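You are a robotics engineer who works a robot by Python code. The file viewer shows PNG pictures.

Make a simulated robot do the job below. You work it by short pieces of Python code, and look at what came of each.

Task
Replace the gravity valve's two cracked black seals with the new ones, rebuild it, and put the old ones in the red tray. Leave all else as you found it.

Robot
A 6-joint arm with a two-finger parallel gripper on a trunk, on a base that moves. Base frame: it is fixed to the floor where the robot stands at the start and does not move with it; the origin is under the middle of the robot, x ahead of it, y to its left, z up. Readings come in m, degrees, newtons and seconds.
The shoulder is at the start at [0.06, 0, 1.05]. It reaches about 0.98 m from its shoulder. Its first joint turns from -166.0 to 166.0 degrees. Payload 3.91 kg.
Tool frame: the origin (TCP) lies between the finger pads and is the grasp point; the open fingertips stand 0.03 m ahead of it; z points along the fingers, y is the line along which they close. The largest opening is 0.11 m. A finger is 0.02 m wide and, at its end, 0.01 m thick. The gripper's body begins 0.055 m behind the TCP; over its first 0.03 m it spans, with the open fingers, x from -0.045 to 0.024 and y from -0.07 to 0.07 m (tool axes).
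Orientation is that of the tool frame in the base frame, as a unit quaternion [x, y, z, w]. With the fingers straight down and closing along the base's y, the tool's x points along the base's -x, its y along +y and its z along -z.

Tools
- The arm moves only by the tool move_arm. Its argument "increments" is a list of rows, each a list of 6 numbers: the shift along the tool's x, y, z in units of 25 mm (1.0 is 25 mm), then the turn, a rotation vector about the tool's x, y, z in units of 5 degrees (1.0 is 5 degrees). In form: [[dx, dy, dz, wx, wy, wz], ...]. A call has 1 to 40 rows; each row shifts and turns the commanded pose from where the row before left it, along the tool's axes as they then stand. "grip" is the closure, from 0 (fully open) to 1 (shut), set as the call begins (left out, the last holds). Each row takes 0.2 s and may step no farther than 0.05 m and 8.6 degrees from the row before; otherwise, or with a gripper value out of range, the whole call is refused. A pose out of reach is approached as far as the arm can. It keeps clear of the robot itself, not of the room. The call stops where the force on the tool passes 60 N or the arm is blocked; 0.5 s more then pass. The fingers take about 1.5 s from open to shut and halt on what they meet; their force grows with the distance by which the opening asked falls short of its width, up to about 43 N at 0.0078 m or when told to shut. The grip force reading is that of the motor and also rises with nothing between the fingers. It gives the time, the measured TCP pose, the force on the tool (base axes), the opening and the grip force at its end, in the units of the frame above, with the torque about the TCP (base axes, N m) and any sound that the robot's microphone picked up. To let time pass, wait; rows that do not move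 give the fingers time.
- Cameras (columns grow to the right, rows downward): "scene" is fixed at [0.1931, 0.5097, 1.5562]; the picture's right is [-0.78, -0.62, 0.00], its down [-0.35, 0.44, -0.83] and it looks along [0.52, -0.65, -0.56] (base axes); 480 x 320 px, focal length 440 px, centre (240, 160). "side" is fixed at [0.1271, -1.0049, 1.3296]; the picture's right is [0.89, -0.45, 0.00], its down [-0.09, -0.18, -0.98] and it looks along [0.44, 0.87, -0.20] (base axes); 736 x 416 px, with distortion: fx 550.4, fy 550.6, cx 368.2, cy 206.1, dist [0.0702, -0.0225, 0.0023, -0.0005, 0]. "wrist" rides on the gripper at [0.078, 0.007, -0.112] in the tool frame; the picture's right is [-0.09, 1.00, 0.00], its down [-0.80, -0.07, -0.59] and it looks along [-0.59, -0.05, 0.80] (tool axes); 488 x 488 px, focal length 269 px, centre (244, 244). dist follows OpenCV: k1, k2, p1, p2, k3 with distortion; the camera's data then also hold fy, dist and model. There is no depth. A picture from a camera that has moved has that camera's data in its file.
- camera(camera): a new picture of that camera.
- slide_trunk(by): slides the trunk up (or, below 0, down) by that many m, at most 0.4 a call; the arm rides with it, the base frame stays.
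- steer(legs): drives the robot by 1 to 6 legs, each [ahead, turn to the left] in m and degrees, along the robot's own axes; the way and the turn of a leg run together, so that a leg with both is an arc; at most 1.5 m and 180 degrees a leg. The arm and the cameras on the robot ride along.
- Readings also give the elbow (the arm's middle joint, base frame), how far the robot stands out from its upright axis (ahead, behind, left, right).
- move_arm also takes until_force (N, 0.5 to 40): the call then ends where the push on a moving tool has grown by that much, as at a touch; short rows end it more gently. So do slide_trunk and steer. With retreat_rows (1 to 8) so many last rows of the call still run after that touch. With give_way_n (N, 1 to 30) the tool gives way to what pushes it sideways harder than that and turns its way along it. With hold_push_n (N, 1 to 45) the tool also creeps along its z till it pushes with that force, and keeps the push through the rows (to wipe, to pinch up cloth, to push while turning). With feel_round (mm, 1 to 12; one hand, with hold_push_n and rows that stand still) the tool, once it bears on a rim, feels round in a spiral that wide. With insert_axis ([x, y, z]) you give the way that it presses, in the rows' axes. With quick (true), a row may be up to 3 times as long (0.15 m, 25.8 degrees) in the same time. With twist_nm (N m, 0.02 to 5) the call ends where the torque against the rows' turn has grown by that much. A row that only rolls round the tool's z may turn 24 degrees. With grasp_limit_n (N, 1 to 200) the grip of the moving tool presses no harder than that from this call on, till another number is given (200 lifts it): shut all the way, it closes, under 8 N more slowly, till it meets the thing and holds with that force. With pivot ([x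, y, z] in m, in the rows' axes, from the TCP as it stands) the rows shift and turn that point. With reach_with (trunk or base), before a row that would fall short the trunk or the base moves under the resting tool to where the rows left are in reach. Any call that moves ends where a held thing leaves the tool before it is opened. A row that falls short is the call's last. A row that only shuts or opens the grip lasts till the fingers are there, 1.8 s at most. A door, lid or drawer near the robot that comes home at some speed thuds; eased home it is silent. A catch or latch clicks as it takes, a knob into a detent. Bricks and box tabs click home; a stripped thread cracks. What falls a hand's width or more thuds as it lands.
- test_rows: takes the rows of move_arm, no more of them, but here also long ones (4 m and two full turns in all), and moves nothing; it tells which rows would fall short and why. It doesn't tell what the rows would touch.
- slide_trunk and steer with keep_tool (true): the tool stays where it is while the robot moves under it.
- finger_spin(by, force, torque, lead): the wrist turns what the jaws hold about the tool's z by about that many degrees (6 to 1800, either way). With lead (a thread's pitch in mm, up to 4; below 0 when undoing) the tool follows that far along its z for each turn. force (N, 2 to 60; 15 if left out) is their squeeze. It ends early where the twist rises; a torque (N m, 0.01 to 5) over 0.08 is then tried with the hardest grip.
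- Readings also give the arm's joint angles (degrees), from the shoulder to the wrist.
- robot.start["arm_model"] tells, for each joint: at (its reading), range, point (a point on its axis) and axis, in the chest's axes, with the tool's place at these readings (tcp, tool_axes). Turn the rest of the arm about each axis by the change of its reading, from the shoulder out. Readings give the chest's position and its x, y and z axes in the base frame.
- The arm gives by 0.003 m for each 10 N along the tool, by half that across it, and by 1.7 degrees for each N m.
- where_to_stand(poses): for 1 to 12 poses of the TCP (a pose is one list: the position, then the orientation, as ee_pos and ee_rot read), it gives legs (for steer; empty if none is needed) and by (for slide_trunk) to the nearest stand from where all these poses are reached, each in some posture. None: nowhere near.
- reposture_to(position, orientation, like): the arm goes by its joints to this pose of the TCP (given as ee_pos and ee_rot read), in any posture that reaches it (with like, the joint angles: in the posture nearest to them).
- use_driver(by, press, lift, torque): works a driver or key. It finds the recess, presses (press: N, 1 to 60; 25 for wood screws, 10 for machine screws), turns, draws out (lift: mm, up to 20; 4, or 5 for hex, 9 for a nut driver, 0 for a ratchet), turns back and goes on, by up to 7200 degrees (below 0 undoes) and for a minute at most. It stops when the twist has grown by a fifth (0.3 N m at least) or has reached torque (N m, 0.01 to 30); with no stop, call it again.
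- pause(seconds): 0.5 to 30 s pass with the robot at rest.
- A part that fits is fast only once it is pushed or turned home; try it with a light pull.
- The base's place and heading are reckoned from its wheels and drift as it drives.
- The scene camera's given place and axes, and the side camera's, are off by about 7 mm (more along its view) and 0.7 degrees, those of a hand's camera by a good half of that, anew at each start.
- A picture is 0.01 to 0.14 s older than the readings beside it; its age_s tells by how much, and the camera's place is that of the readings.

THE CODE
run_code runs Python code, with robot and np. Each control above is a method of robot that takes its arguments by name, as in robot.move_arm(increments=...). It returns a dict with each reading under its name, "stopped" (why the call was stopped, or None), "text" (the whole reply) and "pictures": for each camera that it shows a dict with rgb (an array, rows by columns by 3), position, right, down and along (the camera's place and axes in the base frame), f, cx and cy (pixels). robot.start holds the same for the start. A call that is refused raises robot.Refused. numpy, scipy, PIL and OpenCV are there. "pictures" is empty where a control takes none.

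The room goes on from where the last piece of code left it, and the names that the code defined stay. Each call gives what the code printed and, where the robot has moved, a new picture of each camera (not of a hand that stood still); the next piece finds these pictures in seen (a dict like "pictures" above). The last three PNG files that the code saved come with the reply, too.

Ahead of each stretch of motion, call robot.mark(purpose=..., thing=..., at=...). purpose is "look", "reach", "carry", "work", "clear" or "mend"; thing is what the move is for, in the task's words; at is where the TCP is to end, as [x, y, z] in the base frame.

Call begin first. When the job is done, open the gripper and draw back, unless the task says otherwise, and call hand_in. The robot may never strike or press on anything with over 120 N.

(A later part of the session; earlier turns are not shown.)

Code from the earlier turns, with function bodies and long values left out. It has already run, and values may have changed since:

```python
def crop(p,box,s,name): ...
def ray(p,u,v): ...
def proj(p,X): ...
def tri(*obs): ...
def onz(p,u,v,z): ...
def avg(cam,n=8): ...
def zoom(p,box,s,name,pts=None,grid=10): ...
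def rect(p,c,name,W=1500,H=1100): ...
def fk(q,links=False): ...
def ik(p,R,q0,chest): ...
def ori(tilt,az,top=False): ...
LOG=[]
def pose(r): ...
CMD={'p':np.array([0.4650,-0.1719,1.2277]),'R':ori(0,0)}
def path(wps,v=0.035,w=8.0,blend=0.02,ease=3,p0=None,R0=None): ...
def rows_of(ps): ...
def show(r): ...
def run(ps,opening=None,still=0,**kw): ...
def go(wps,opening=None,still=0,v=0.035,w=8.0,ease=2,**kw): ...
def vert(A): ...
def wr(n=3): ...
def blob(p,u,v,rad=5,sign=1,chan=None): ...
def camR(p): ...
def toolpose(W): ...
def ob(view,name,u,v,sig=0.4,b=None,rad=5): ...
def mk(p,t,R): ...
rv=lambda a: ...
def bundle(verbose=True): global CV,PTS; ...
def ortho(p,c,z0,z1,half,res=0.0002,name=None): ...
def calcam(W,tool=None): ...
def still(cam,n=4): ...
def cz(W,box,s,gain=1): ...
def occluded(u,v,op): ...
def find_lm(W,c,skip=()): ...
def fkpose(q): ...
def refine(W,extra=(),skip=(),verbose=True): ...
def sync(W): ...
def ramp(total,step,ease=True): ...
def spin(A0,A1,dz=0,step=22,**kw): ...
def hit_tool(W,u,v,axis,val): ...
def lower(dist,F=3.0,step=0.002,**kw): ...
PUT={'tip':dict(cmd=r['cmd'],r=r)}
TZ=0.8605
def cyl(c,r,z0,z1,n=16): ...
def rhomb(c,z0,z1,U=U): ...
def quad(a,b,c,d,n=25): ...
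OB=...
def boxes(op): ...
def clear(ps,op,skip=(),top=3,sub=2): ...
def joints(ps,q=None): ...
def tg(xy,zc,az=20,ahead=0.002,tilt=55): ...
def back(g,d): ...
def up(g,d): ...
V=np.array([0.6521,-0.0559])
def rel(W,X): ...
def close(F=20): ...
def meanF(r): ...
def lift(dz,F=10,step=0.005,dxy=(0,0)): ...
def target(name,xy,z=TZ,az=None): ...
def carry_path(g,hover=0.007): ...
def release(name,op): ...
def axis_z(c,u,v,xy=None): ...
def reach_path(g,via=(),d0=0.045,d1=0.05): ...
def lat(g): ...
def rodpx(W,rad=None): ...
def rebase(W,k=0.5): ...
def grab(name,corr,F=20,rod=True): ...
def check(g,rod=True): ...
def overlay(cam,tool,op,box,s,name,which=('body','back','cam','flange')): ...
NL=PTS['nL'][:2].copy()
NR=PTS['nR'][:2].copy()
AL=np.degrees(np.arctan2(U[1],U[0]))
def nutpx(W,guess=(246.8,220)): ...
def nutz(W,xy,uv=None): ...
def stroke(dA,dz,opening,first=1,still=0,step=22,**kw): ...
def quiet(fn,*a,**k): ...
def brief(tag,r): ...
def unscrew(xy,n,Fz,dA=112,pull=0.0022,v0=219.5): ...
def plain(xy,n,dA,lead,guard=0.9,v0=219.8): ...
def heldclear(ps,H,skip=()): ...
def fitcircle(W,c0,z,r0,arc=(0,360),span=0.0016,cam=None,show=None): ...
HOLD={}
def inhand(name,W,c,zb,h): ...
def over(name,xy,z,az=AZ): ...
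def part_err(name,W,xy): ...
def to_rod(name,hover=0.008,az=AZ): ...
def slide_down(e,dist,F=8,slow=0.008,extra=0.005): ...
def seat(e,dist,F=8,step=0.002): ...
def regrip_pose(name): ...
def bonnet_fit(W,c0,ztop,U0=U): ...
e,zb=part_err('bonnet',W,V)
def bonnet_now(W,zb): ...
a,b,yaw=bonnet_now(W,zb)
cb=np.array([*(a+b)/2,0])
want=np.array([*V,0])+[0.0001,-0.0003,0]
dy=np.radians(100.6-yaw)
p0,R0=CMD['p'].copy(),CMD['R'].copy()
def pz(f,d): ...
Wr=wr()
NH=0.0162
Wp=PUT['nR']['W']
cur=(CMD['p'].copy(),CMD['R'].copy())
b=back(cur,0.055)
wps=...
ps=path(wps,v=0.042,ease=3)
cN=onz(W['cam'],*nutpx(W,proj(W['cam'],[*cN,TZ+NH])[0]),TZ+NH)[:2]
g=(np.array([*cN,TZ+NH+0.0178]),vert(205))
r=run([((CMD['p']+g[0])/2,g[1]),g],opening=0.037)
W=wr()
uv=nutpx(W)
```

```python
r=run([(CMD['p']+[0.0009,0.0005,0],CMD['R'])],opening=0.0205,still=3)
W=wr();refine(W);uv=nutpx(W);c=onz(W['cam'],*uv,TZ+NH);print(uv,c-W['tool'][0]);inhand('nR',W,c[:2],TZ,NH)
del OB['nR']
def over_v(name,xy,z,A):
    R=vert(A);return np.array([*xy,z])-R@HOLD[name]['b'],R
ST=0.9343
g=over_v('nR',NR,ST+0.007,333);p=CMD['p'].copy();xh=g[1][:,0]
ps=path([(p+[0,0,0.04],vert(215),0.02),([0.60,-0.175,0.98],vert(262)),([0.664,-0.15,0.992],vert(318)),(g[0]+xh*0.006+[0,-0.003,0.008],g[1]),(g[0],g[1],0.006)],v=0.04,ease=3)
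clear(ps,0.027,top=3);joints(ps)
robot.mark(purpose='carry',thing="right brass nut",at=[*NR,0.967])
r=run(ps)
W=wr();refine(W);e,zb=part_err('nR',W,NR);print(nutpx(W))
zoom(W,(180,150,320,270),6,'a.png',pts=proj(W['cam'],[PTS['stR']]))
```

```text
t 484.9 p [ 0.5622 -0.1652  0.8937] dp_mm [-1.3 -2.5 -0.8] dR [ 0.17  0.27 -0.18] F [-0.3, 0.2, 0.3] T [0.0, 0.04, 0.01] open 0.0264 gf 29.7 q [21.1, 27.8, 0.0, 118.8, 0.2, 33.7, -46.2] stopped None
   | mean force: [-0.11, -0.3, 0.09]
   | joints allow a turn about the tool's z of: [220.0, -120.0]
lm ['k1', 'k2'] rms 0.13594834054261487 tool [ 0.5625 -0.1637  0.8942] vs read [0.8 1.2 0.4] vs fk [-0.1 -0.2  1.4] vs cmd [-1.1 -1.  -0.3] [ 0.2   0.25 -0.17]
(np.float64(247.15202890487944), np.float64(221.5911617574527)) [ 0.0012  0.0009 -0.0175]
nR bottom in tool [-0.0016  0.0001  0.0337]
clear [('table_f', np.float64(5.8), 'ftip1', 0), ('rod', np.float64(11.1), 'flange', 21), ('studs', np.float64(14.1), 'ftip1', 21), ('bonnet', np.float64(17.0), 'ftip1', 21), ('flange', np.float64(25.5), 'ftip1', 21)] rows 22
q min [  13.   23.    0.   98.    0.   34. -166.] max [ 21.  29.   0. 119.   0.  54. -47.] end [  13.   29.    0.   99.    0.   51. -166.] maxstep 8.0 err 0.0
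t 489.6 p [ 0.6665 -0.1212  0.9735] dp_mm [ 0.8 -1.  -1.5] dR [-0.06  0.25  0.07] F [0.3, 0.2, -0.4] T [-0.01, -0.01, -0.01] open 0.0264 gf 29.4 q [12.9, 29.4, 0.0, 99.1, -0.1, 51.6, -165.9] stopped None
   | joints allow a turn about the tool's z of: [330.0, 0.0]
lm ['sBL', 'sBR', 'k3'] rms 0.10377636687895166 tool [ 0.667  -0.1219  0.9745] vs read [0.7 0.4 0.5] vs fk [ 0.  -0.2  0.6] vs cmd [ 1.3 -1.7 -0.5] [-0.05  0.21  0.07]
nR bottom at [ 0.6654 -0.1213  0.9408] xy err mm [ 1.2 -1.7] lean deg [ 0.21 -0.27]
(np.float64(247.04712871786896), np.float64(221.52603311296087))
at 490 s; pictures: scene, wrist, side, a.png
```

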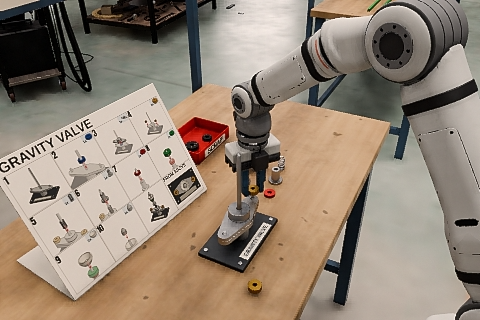

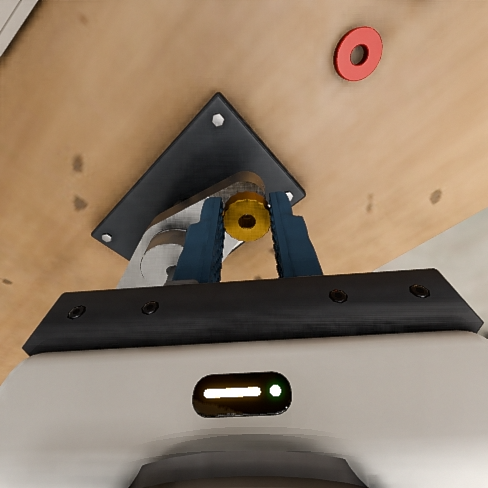

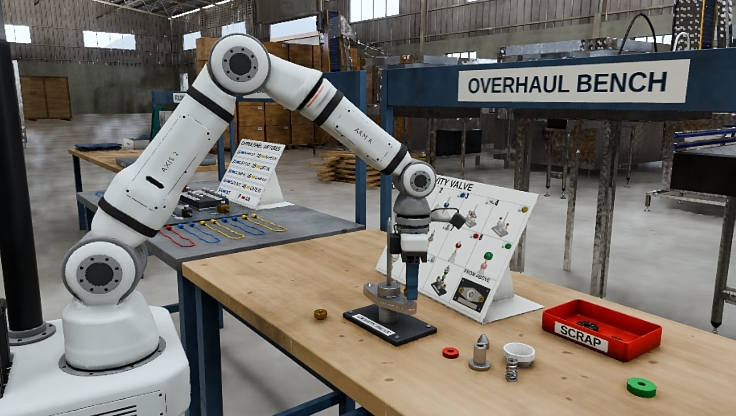

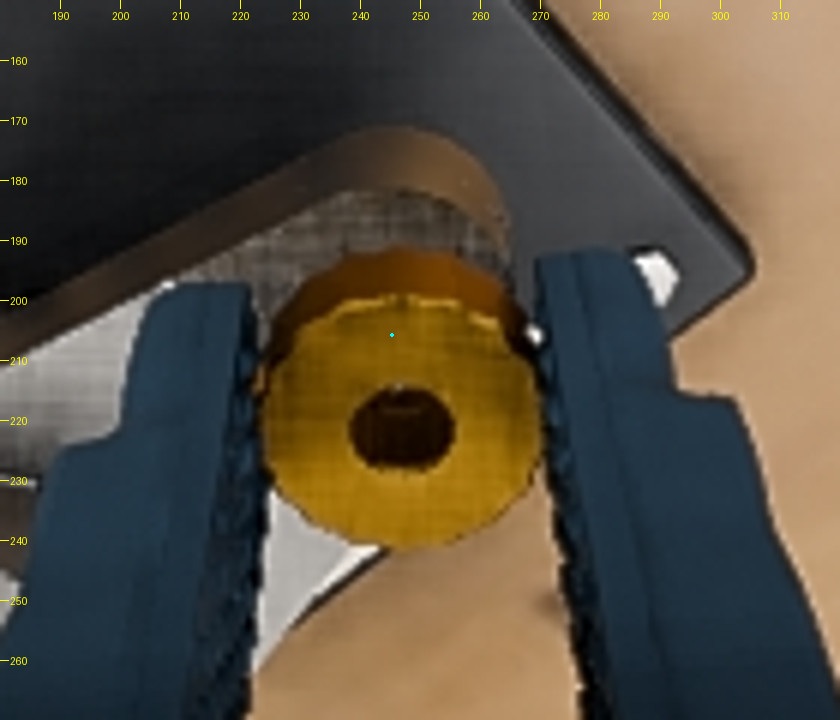

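```python
rebase(W,1.0)
r=seat(e*0.85,0.014,F=4,step=0.0015)
W=wr();refine(W);e,zb=part_err('nR',W,NR);print(nutpx(W))
zoom(W,(180,150,320,270),6,'a.png',pts=proj(W['cam'],[PTS['stR']]))
ortho(still('side'),NR,0.91,0.97,0.03,res=0.00008,name='b.png')
```

```text
t 491.4 p [ 0.664  -0.1204  0.967 ] dp_mm [-2.   0.   5.5] dR [-0.06  0.25  0.07] F [0.5, -0.1, -1.8] T [-0.03, -0.03, -0.02] open 0.0264 gf 30.1 q [12.8, 29.7, 0.0, 100.0, -0.1, 50.5, -165.7] stopped stopped in row 7: the force on the tool changed by as much as was asked; the commanded pose now lies on the row's line, as far along as the tool got
   | joints allow a turn about the tool's z of: [330.0, 0.0]
   | stopped in row 7: the force on the tool changed by as much as was asked; the commanded pose now lies on the row's line, as far along as the tool got
   rows 9
lm ['sBL', 'sBR', 'k3'] rms 0.13213713223808377 tool [ 0.6649 -0.1199  0.9674] vs read [0.9 0.8 0.7] vs fk [0.6 0.2 1.3] vs cmd [-1.   0.5  0.9] [0.02 0.2  0.04]
nR bottom at [ 0.6634 -0.1193  0.9338] xy err mm [-0.8  0.3] lean deg [ 0.2  -0.34]
(np.float64(246.84503877241596), np.float64(219.79331905259866))
at 491 s; pictures: scene, wrist, side, a.png, b.png
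```

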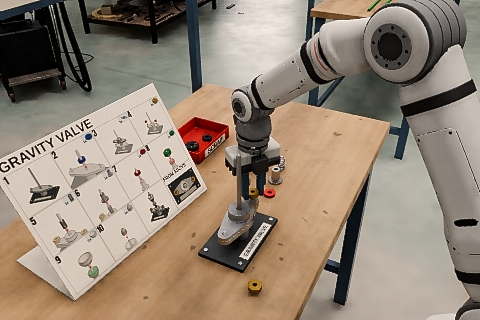

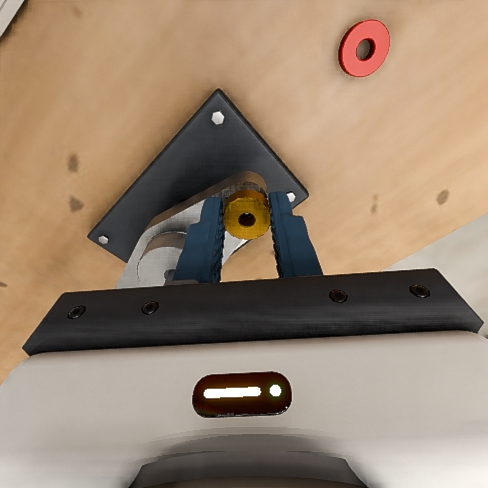

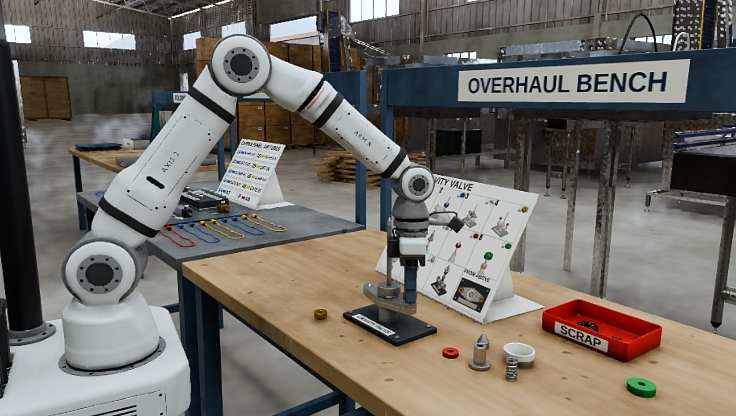

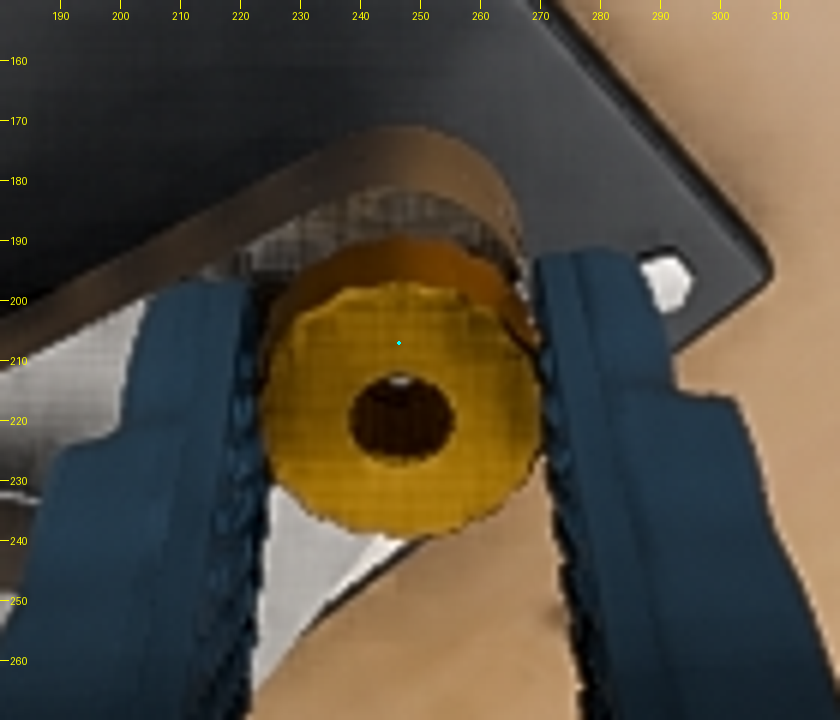

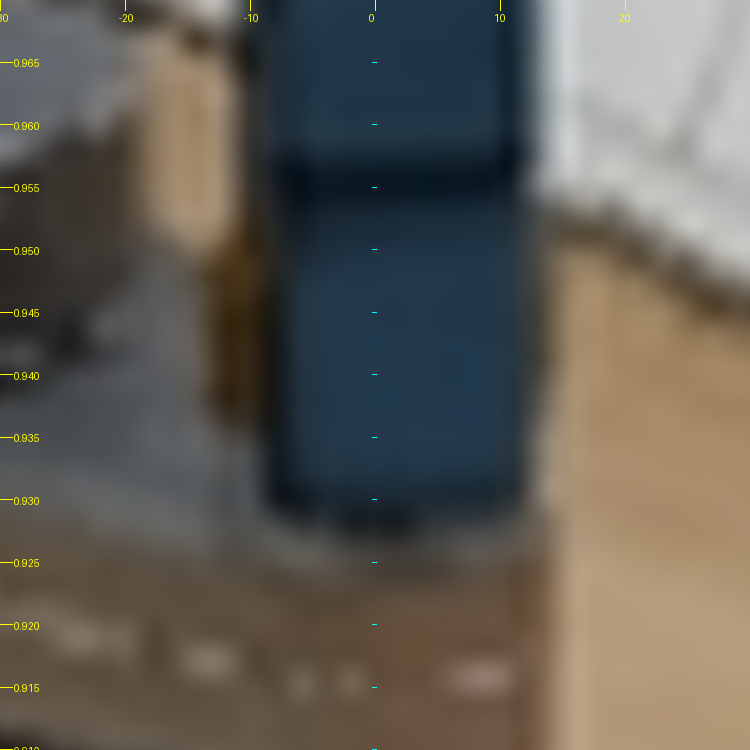

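```python
print(nutz(W,NR))
robot.mark(purpose='work',thing="right brass nut",at=[*NR,0.9615])
r=quiet(stroke,-109,-0.0016,None,first=0,step=14,still=2,twist_nm=0.4);brief('turn',r)
W=wr();refine(W);print(nutz(W,NR))
zoom(W,(180,150,320,270),6,'a.png',pts=proj(W['cam'],[PTS['stR']]))
```

```text
(array([ 0.6642, -0.1196,  0.9493]), (np.float64(246.84503877241596), np.float64(219.79331905259866)))
turn t 493.7 F [1.78 1.55 2.86] Tz 0.02 open 0.0264 gf 29.5 j7 -56.9 z 0.9663  []
lm ['sFL', 'sFR', 'k1', 'k2', 'k6'] rms 0.15756771243653708 tool [ 0.6639 -0.1203  0.9665] vs read [1.1 0.3 0.6] vs fk [-0.3 -0.2  0.5] vs cmd [-2.1  0.1  1.6] [ 0.25 -0.02 -0.17]
(array([ 0.6644, -0.1197,  0.9486]), (np.float64(246.84888785996438), np.float64(219.92684913672517)))
at 494 s; pictures: scene, wrist, side, a.png
```

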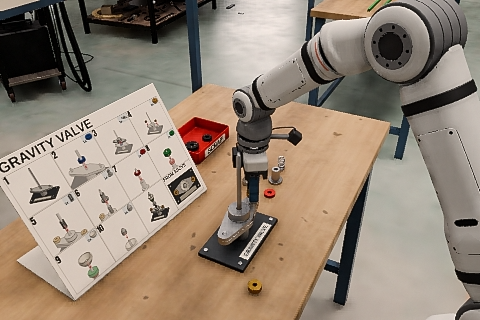

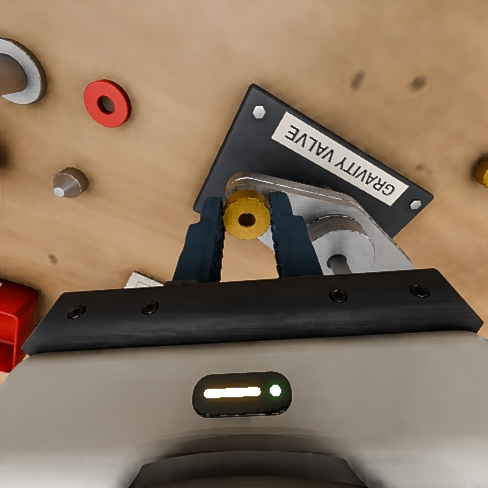

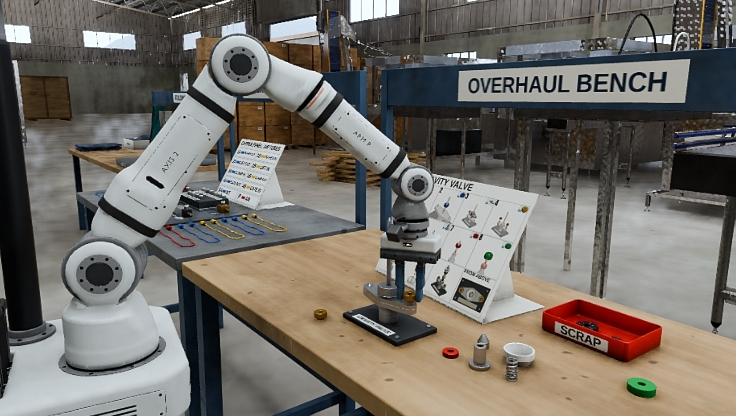

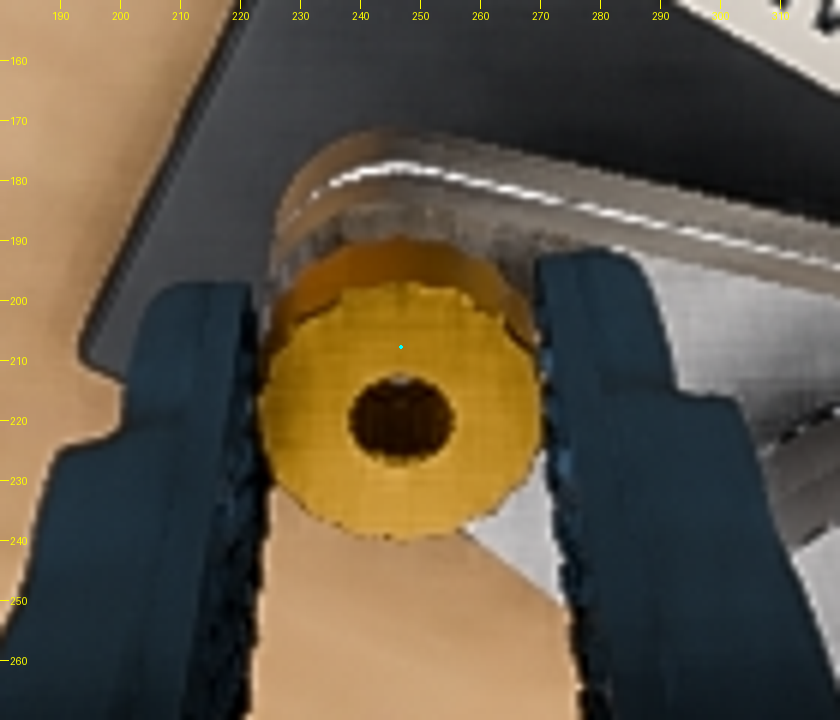

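```python
def screw_on(xy,n,dA,zstop=0.9449,v0=219.8,guard=0.5,step=22,grip=0.0205):
    W=wr(2);quiet(refine,W);X,uv=nutz(W,xy);r=LOG[-1]
    for i in range(n):
        Fz=meanF(r)[2]
        r=quiet(run,[],opening=0.036,still=1)
        dz=np.clip((uv[1]-v0)*0.0009,-0.001,0.001)*0.4+(Fz*0.0003*0.6 if abs(Fz)>2 else 0)
        r=quiet(stroke,dA,dz,None,first=0)
        if r['stopped']: brief('back',r);return r
        r=quiet(run,[],opening=grip,still=1)
        r=quiet(stroke,-dA,-0.0004,None,first=0,twist_nm=guard,step=step);brief('turn',r)
        W=wr(2);quiet(refine,W);X,uv=nutz(W,xy);print('    nut z',X[2].round(4),'v',round(uv[1],1),'tool',W['tool'][0])
        if r['stopped'] or X[2]<zstop: return r
    return r
r=screw_on(NR,11,109)
```

```text
turn t 498.9 F [2.1 1.6 1. ] Tz 0.03 open 0.0268 gf 33.7 j7 -56.9 z 0.9663  []
    nut z 0.9483 v 219.3 tool [ 0.6642 -0.1198  0.966 ]
turn t 504.0 F [3.  2.5 3.1] Tz 0.06 open 0.0269 gf 33.7 j7 -56.9 z 0.9648  []
    nut z 0.9479 v 218.6 tool [ 0.6645 -0.1195  0.9655]
turn t 508.9 F [-1.1  0.   0.9] Tz 0.03 open 0.0266 gf 29.6 j7 -56.7 z 0.965  []
    nut z 0.9473 v 219.8 tool [ 0.6637 -0.1202  0.9657]
turn t 513.8 F [ 3.3  3.2 -0.7] Tz 0.03 open 0.0266 gf 33.3 j7 -57.3 z 0.9634  []
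    nut z 0.9473 v 218.4 tool [ 0.6648 -0.1193  0.9645]
turn t 518.8 F [-2.6 -1.5  0.5] Tz 0.03 open 0.0265 gf 33.6 j7 -56.8 z 0.9623  []
    nut z 0.9468 v 221.7 tool [ 0.6637 -0.1206  0.9634]
turn t 523.8 F [-0.5  4.4  0. ] Tz 0.03 open 0.0264 gf 33.7 j7 -57.3 z 0.9636  []
    nut z 0.9465 v 219.4 tool [ 0.6643 -0.1197  0.9638]
turn t 528.8 F [1.9 2.8 0.7] Tz 0.03 open 0.0271 gf 33.9 j7 -57.1 z 0.9633  []
    nut z 0.9463 v 219.3 tool [ 0.6644 -0.1195  0.9634]
turn t 533.8 F [ 2.3  2.6 -0.3] Tz 0.05 open 0.0264 gf 32.9 j7 -57.0 z 0.963  []
    nut z 0.946 v 219.9 tool [ 0.6643 -0.1199  0.963 ]
turn t 538.9 F [-1.8  2.7  0.2] Tz 0.05 open 0.0264 gf 33.7 j7 -56.8 z 0.9621  []
    nut z 0.9455 v 220.2 tool [ 0.6641 -0.1199  0.9625]
turn t 543.5 F [2.9 2.9 0.1] Tz 0.01 open 0.0267 gf 33.4 j7 -57.1 z 0.9621  []
    nut z 0.9451 v 219.7 tool [ 0.6645 -0.1198  0.9621]
turn t 548.3 F [-0.9  0.  -0.4] Tz 0.03 open 0.0261 gf 29.5 j7 -57.0 z 0.9614  []
    nut z 0.9447 v 220.7 tool [ 0.6639 -0.12    0.9616]
at 548 s; pictures: scene, wrist, side
```

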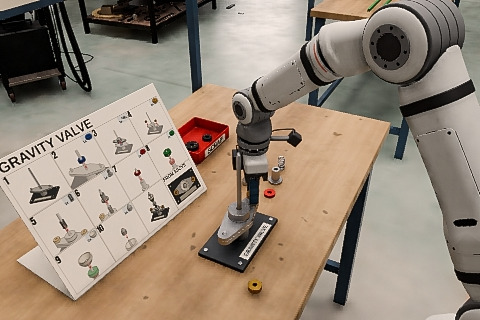

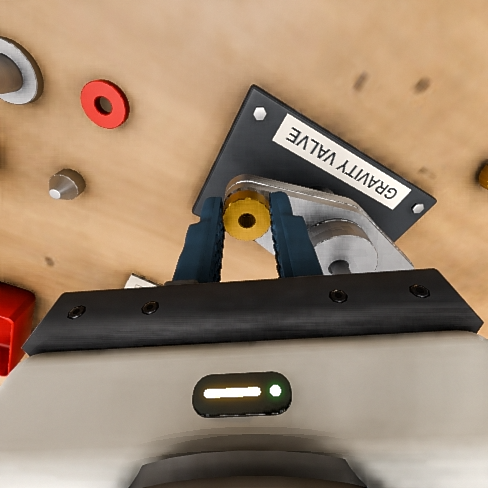

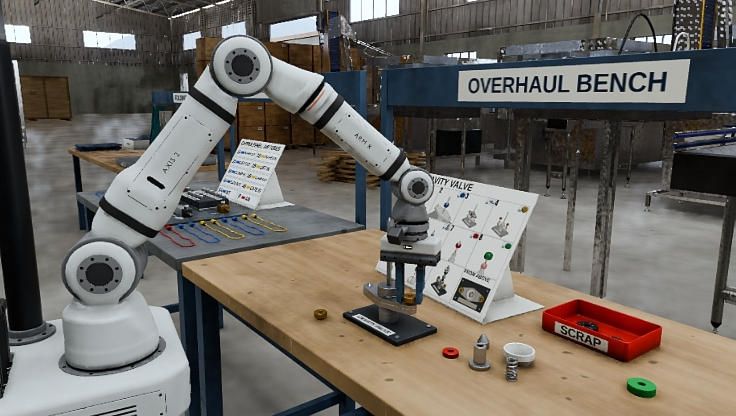

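```python
r=screw_on(NR,3,109,zstop=0.0,guard=0.5,step=10,grip=0.0)
print(r['text'])
W=wr();refine(W);zoom(W,(180,150,320,270),6,'a.png')
```

```text
turn t 554.2 F [1.6 1.2 2.5] Tz 0.04 open 0.0267 gf 42.6 j7 -57.1 z 0.9628  []
    nut z 0.9443 v 217.8 tool [ 0.6645 -0.1197  0.9632]
turn t 559.6 F [-0.5  0.   0.9] Tz -0.13 open 0.0261 gf 43.5 j7 -108.1 z 0.9622 stopped in row 7: the torque grew by the amount asked; the commanded pose is now the measured one []
    nut z 0.9436 v 218.2 tool [ 0.6642 -0.1195  0.962 ]
time_s: 559.6
ee_pos: [0.6625, -0.1189, 0.9622]
ee_rot: [0.738, -0.675, -0.001, -0.001]
wrist_force: [-0.5, 0.0, 0.9]
torque: [0.0, 0.0, -0.13]
opening: 0.0261
grip_force: 43.5
joint angles: [12.8, 30.0, 0.0, 100.4, 0.2, 49.7, -108.1]
elbow: [0.3677, -0.0515, 1.3762]
joints allow a turn about the tool's z of: [280.0, -60.0]
trunk travel left (down, up): [-0.475, 0.135]
robot x, y, heading: [0.0788, 0.0005, -0.0]
stands out: [0.644, 0.26, 0.263, 0.263]
chest position: [0.0786, -0.0001, 1.0499]
chest axes: [[1.0, -0.0004, -0.0001], [0.0004, 1.0, 0.0], [0.0001, 0.0, 1.0]]
stopped in row 7: the torque grew by the amount asked; the commanded pose is now the measured one
lm ['sBR', 'sFR', 'k1', 'k2'] rms 0.1457336723358167 tool [ 0.6642 -0.1194  0.962 ] vs read [1.1 0.1 0.3] vs fk [ 0.1 -0.3  0.8] vs cmd [-1.8  1.   1.5] [ 0.14 -0.07 51.18]
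at 560 s; pictures: scene, wrist, side, a.png
```

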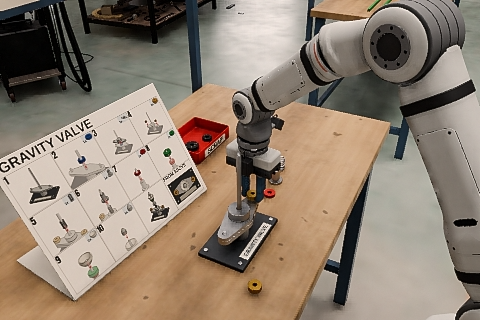

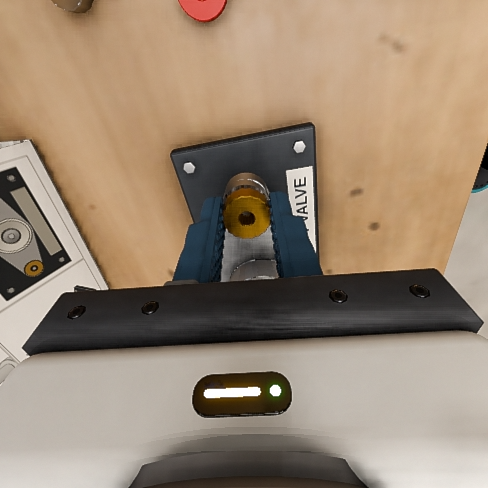

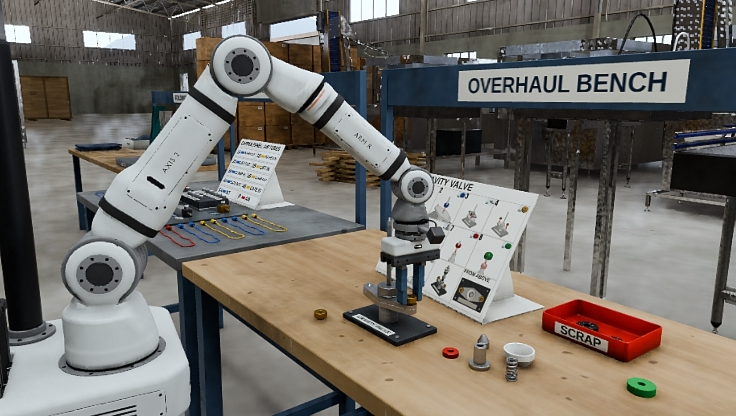

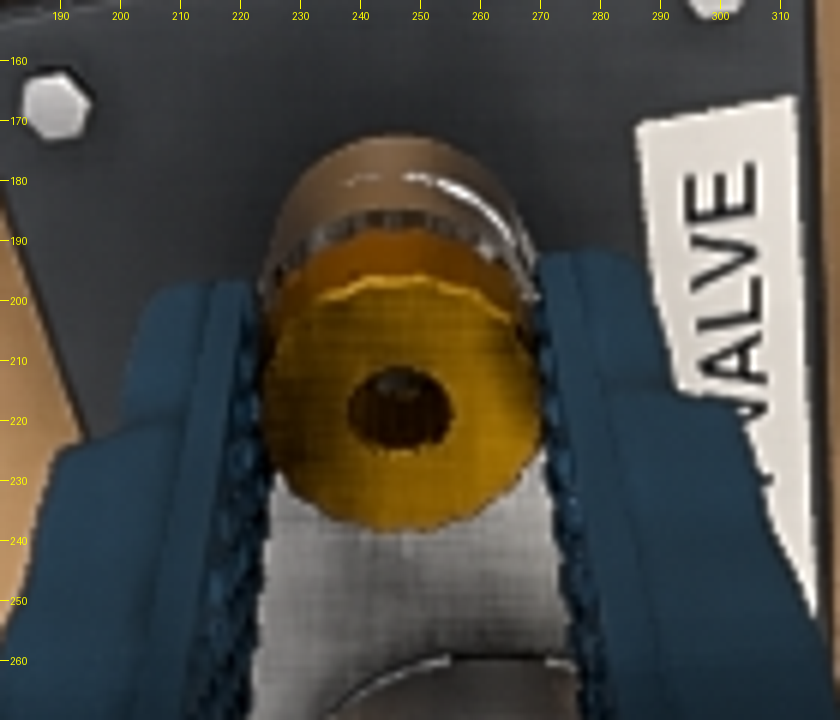

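```python
sync(W)
robot.mark(purpose='clear',thing="right brass nut",at=list(CMD['p']))
r=run([],opening=0.040,still=1)
OB['nR']=cyl(NR,0.0135,0.93,0.944)
Wp=PUT['nL']['W'];cN=onz(Wp['cam'],*nutpx(Wp),TZ+NH)[:2];print(cN)
g=(np.array([*cN,TZ+NH+0.0178]),vert(175));p=CMD['p'].copy()
wps=[(p+[0,-0.006,0.028],vert(272),0.014),([0.605,-0.15,1.005],vert(235)),([0.545,-0.06,0.99],vert(200)),(g[0]+[0,0,0.04],g[1]),(g[0]+[0,0,0.001],g[1],0.016)]
ps=path(wps,v=0.042,ease=3);clear(ps,0.040,top=4);joints(ps)
robot.mark(purpose='reach',thing="left brass nut",at=list(g[0]))
r=run(ps,opening=0.040)
W=wr();refine(W);uv=nutpx(W,proj(W['cam'],[*cN,TZ+NH])[0]);c=onz(W['cam'],*uv,TZ+NH);print(uv,c,(c-W['tool'][0]),W['tool'][1].T@(c-W['tool'][0]))
```

```text
t 560.3 p [ 0.6627 -0.1189  0.9619] dp_mm [-1.5  0.5 -0.1] dR [0.09 0.09 0.49] F [0.4, 0.4, 1.2] T [0.02, 0.0, 0.01] open 0.0403 gf 0.0 q [12.8, 30.0, 0.0, 100.4, 0.2, 49.7, -108.6] stopped None
   | mean force: [0.06, -0.31, 0.2]
   | joints allow a turn about the tool's z of: [280.0, -60.0]
[0.538  0.0389]
clear [('table_f', np.float64(5.0), 'ftip1', 19), ('nL', np.float64(5.4), 'ftip1', 17), ('nR', np.float64(5.7), 'ftip-1', 2), ('bonnet', np.float64(6.5), 'ftip1', 0), ('flange', np.float64(14.3), 'ftip1', 0), ('rod', np.float64(14.8), 'back', 0)] rows 20
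q min [  -6.   14.    0.  100.    0.   29. -108.] max [ 17.  30.   0. 128.   0.  53.  11.] end [ -6.  22.   0. 128.   0.  29.  11.] maxstep 12.0 err 0.0
t 564.7 p [0.5369 0.039  0.8952] dp_mm [-1.1  0.1 -0.3] dR [ 0.11 -0.    0.41] F [-0.5, 0.0, 0.7] T [-0.02, 0.04, -0.01] open 0.0403 gf 0.0 q [-5.5, 22.4, 0.0, 128.6, 0.2, 28.9, 9.9] stopped None
   | joints allow a turn about the tool's z of: [160.0, -180.0]
lm ['k1', 'k2'] rms 0.14049009402374166 tool [0.5372 0.0386 0.8962] vs read [ 1.  -0.6  1. ] vs fk [0.2 0.3 1.4] vs cmd [-0.8 -0.3  0.7] [ 0.06 -0.07  0.49]
(np.float64(248.2245486620156), np.float64(218.2850908646558)) [0.5379 0.0395 0.8767] [ 0.0007  0.0009 -0.0195] [-0.0006  0.0009  0.0195]
at 565 s; pictures: scene, wrist, side
```

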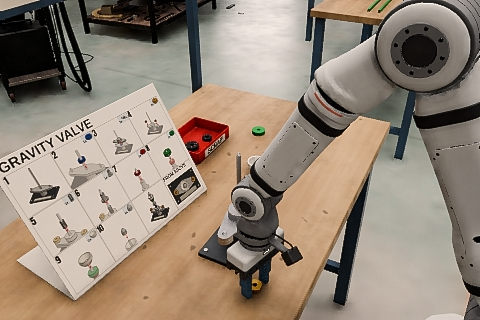

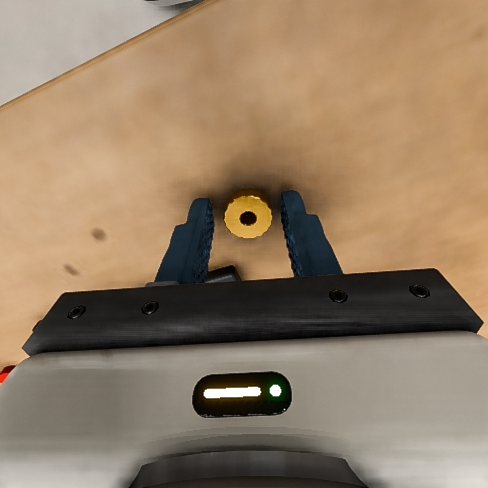

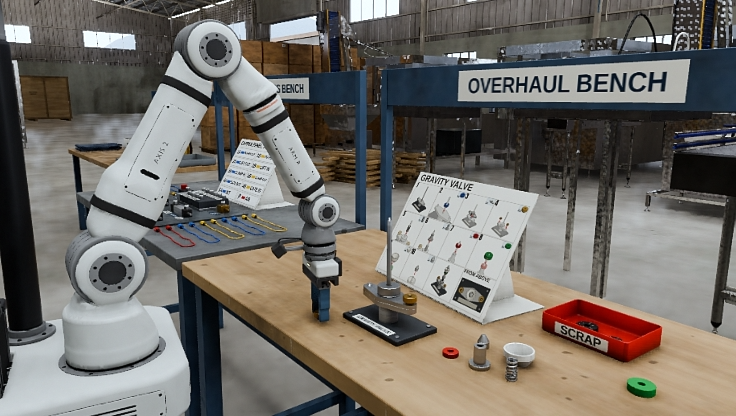

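```python
CMD['R']=rv([0,0,np.radians(0.4)])@CMD['R']
r=run([],opening=0.0205,still=1)
W=wr();refine(W);uv=nutpx(W);c=onz(W['cam'],*uv,TZ+NH);print(uv);inhand('nL',W,c[:2],TZ,NH);rebase(W,0.6)
del OB['nL']
g=over_v('nL',NL,ST+0.007,AL+55);p=CMD['p'].copy();xh=g[1][:,0]
ps=path([(p+[0,0,0.045],vert(172),0.02),([0.585,0.035,0.985],g[1]),(g[0]+xh*0.012+[0,0,0.008],g[1],0.025),(g[0],g[1],0.007)],v=0.04,ease=3)
clear(ps,0.027,top=3);joints(ps)
robot.mark(purpose='carry',thing="left brass nut",at=[*NL,0.967])
r=run(ps)
W=wr();refine(W);e,zb=part_err('nL',W,NL);print(nutpx(W))
zoom(W,(180,150,320,270),6,'a.png',pts=proj(W['cam'],[PTS['stL']]))
```

```text
t 565.5 p [0.5371 0.039  0.895 ] dp_mm [-0.9  0.1 -0.5] dR [ 0.11 -0.    0.01] F [-0.2, 0.3, 1.0] T [-0.01, 0.04, 0.0] open 0.0266 gf 34.0 q [-5.5, 22.5, 0.0, 128.5, 0.2, 28.9, 9.9] stopped None
   | mean force: [0.2, -0.2, 0.16]
   | joints allow a turn about the tool's z of: [160.0, -180.0]
lm ['k1', 'k2'] rms 0.17168393187789496 tool [0.5374 0.0387 0.896 ] vs read [ 1.  -0.5  1.1] vs fk [-0.2  0.4  1.6] vs cmd [-0.6 -0.1  0.5] [ 0.06 -0.07  0.1 ]
(np.float64(246.773268547975), np.float64(218.14103895289358))
nL bottom in tool [-0.0003  0.0001  0.0355]
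clear [('table_f', np.float64(7.0), 'ftip1', 0), ('rod', np.float64(8.6), 'body', 11), ('studs', np.float64(15.5), 'ftip1', 11), ('bonnet', np.float64(16.4), 'ftip-1', 11), ('flange', np.float64(27.3), 'ftip1', 11)] rows 12
q min [ -6.  17.   0. 107.   0.  30.  10.] max [ -1.  24.   0. 128.   0.  49.  27.] end [ -1.  24.   0. 107.   0.  48.  25.] maxstep 5.0 err 0.0
t 568.2 p [0.6395 0.0066 0.9765] dp_mm [-0.2 -1.4 -0.3] dR [ 0.    0.   -0.14] F [-0.2, -0.2, 0.0] T [-0.04, -0.01, 0.0] open 0.0266 gf 34.6 q [-0.8, 24.3, 0.0, 107.2, 0.1, 48.5, 24.9] stopped None
   | joints allow a turn about the tool's z of: [140.0, -190.0]
lm ['sFL', 'sFR', 'k1', 'k2'] rms 0.11274931293701068 tool [0.6403 0.0064 0.9768] vs read [0.3 0.5 0.3] vs fk [ 0.4 -0.4  0. ] vs cmd [ 0.6 -1.6  0. ] [ 0.08  0.01 -0.04]
nL bottom at [0.6406 0.0064 0.9413] xy err mm [ 0.6 -1.5] lean deg [ 0.1  -0.05]
(np.float64(246.74307079695237), np.float64(218.36139962751244))
at 568 s; pictures: scene, wrist, side, a.png
```

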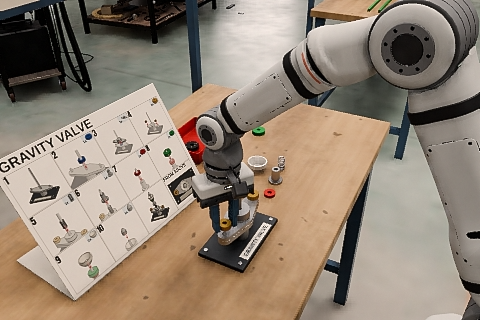

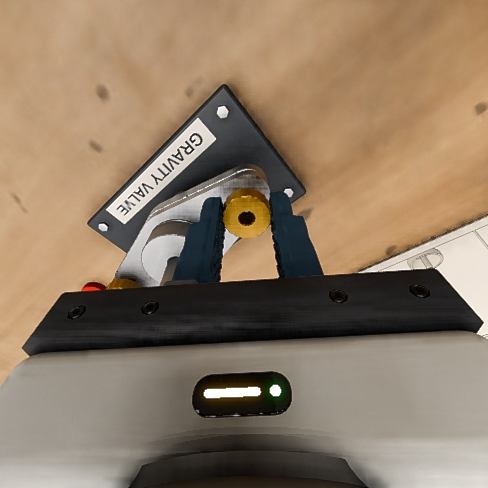

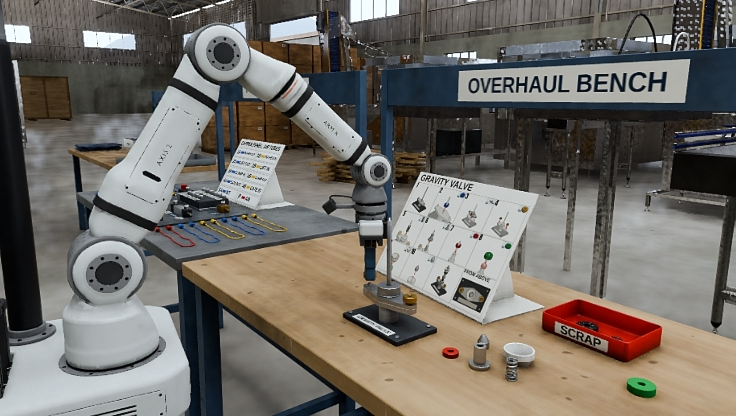

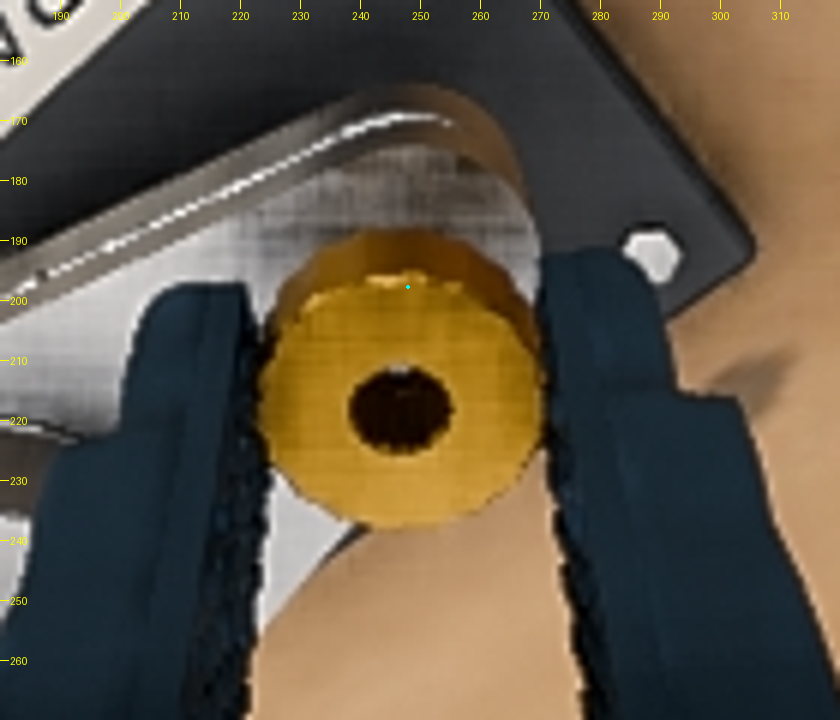

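```python
rebase(W,1.0)
r=seat(e*0.8,0.0145,F=4,step=0.0015)
W=wr();refine(W);e,zb=part_err('nL',W,NL);print(nutz(W,NL))
zoom(W,(180,150,320,270),6,'a.png',pts=proj(W['cam'],[PTS['stL']]))
```

```text
t 570.3 p [0.6378 0.0088 0.9677] dp_mm [-2.   1.2  5.4] dR [ 0.    0.   -0.14] F [0.3, -0.5, 0.9] T [-0.03, 0.03, 0.0] open 0.0264 gf 32.8 q [-1.0, 25.0, 0.0, 107.8, 0.1, 47.2, 25.2] stopped stopped in row 8: the force on the tool changed by as much as was asked; the commanded pose now lies on the row's line, as far along as the tool got
   | joints allow a turn about the tool's z of: [140.0, -190.0]
   | stopped in row 8: the force on the tool changed by as much as was asked; the commanded pose now lies on the row's line, as far along as the tool got
   rows 10
lm ['sFL', 'sFR', 'k1', 'k2'] rms 0.08314818719269006 tool [0.6392 0.0082 0.9683] vs read [ 1.  -0.9  0.3] vs fk [ 0.1 -0.4  0.7] vs cmd [-0.6  0.6  0.6] [ 0.05 -0.01 -0.03]
nL bottom at [0.6396 0.0082 0.9327] xy err mm [-0.4  0.3] lean deg [ 0.08 -0.02]
(array([0.64  , 0.008 , 0.9492]), (np.float64(246.94096723569731), np.float64(219.1209712430144)))
at 570 s; pictures: scene, wrist, side, a.png
```

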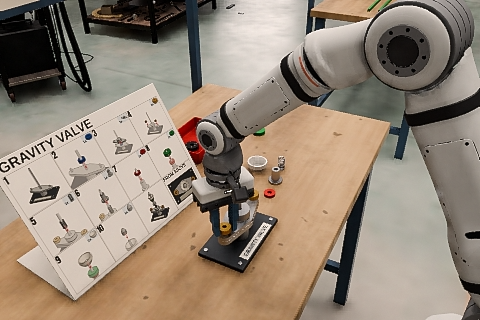

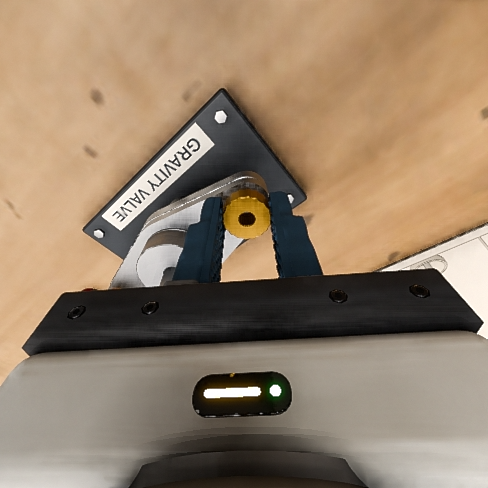

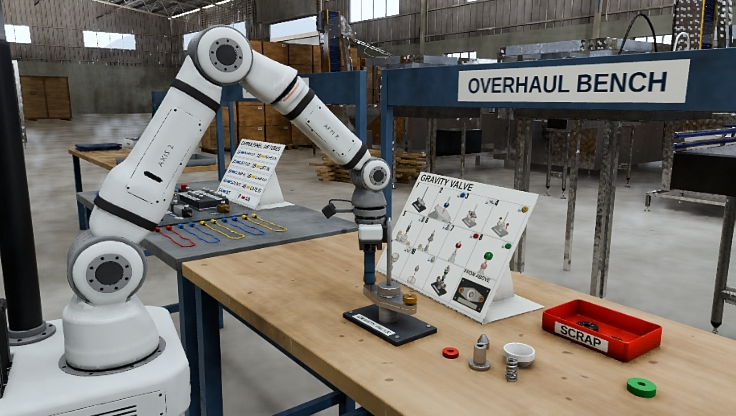

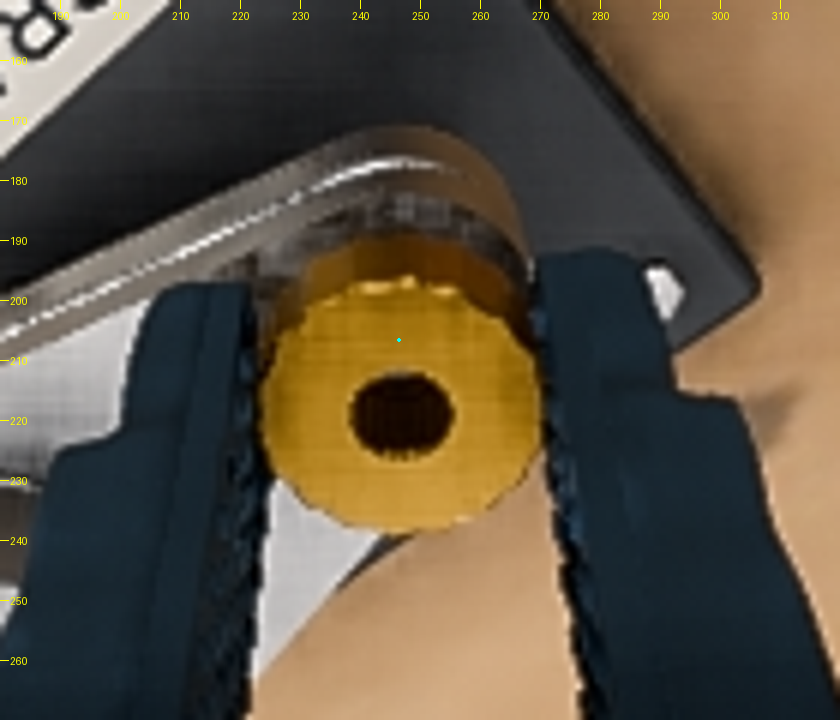

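```python
robot.mark(purpose='work',thing="left brass nut",at=[*NL,0.9615])
r=quiet(stroke,-111,-0.0012,None,first=0,step=14,still=2,twist_nm=0.4);brief('turn',r)
W=wr();refine(W);X,uv=nutz(W,NL);print(X,uv)
assert not r['stopped'] and X[2]<0.9493
r=screw_on(NL,11,111,zstop=0.9444)
```

```text
turn t 572.5 F [4.62 0.82 0.72] Tz 0.06 open 0.0263 gf 32.5 j7 136.2 z 0.9675  []
lm ['sBL', 'sBR'] rms 0.06648560003203026 tool [0.6404 0.0084 0.9675] vs read [ 0.2 -0.5  0.2] vs fk [0.9 0.5 0.1] vs cmd [0.6 0.8 1.1] [ 0.08 -0.45 -0.18]
[0.6401 0.0078 0.9487] (np.float64(247.00522824029017), np.float64(219.29494483276466))
turn t 578.2 F [2.2 0.3 0.1] Tz 0.02 open 0.0269 gf 34.3 j7 136.6 z 0.9667  []
    nut z 0.9482 v 219.8 tool [0.6407 0.0081 0.9663]
turn t 583.4 F [6.4 1.9 0. ] Tz 0.04 open 0.0269 gf 33.8 j7 136.5 z 0.9663  []
    nut z 0.9481 v 220.7 tool [0.6408 0.0089 0.9663]
turn t 589.5 F [4.8 1.1 0.2] Tz 0.04 open 0.0264 gf 33.9 j7 136.4 z 0.9658  []
    nut z 0.9474 v 219.5 tool [0.6405 0.0082 0.9656]
turn t 595.4 F [6.2 0.2 2.2] Tz 0.0 open 0.0264 gf 29.6 j7 136.8 z 0.9664  []
    nut z 0.947 v 220.2 tool [0.6411 0.0089 0.9663]
turn t 601.2 F [ 4.7  4.3 -0.2] Tz 0.04 open 0.0266 gf 34.9 j7 136.6 z 0.9657  []
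    nut z 0.9467 v 220.4 tool [0.6413 0.009  0.966 ]
turn t 607.1 F [ 2.6 -0.4 -0.7] Tz 0.04 open 0.0271 gf 34.1 j7 137.0 z 0.965  []
    nut z 0.9467 v 219.0 tool [0.6401 0.0079 0.9646]
turn t 612.1 F [ 3.7  3.7 -0.4] Tz 0.03 open 0.0263 gf 33.7 j7 136.5 z 0.9643  []
    nut z 0.9457 v 219.8 tool [0.6409 0.0086 0.9647]
turn t 617.9 F [ 1.8  2.3 -0.3] Tz 0.03 open 0.0265 gf 33.9 j7 136.0 z 0.9636  []
    nut z 0.9462 v 219.4 tool [0.6404 0.0078 0.964 ]
turn t 622.7 F [ 5.4 -3.3 -0.2] Tz -0.01 open 0.0271 gf 33.5 j7 136.2 z 0.9619  []
    nut z 0.9449 v 219.6 tool [0.6404 0.0081 0.9628]
turn t 628.3 F [5.4 1.1 0.4] Tz 0.01 open 0.0263 gf 33.1 j7 136.7 z 0.9632  []
    nut z 0.9449 v 219.9 tool [0.6407 0.0086 0.9635]
turn t 634.3 F [4.5 0.1 0.9] Tz 0.07 open 0.0265 gf 29.3 j7 136.0 z 0.9633  []
    nut z 0.9446 v 219.6 tool [0.6406 0.0082 0.9629]
at 634 s; pictures: scene, wrist, side
```

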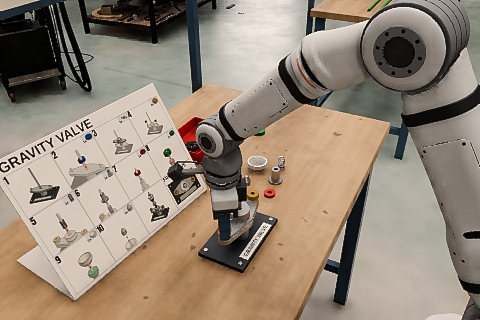

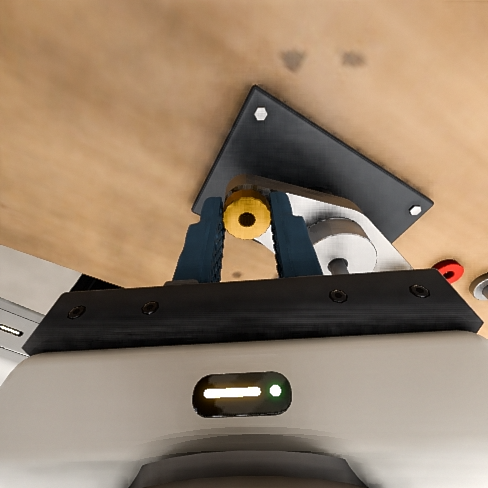

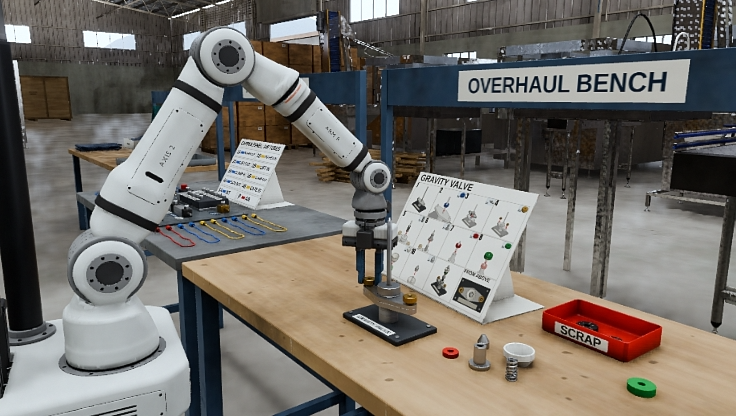

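```python
r=screw_on(NL,3,111,zstop=0.0,guard=0.5,step=10,grip=0.0)
W=wr();refine(W);zoom(W,(180,150,320,270),6,'a.png')
```

```text
turn t 641.2 F [7.  2.9 0.2] Tz 0.19 open 0.0269 gf 43.6 j7 136.2 z 0.963  []
    nut z 0.9443 v 220.7 tool [0.6412 0.009  0.9632]
turn t 647.3 F [ 0.4 -0.7  0.5] Tz -0.16 open 0.0262 gf 43.3 j7 56.2 z 0.9628 stopped in row 5: the torque grew by the amount asked; the commanded pose is now the measured one []
    nut z 0.9444 v 218.7 tool [0.6397 0.0083 0.9635]
lm ['sFL', 'sBL', 'k1', 'k2'] rms 0.08245284231142587 tool [0.6397 0.0083 0.9635] vs read [ 0.8 -0.4  0.3] vs fk [-0.3  0.1 -0. ] vs cmd [-0.1  0.7  1.7] [ 0.19 -0.13 79.72]
at 647 s; pictures: scene, wrist, side, a.png
```

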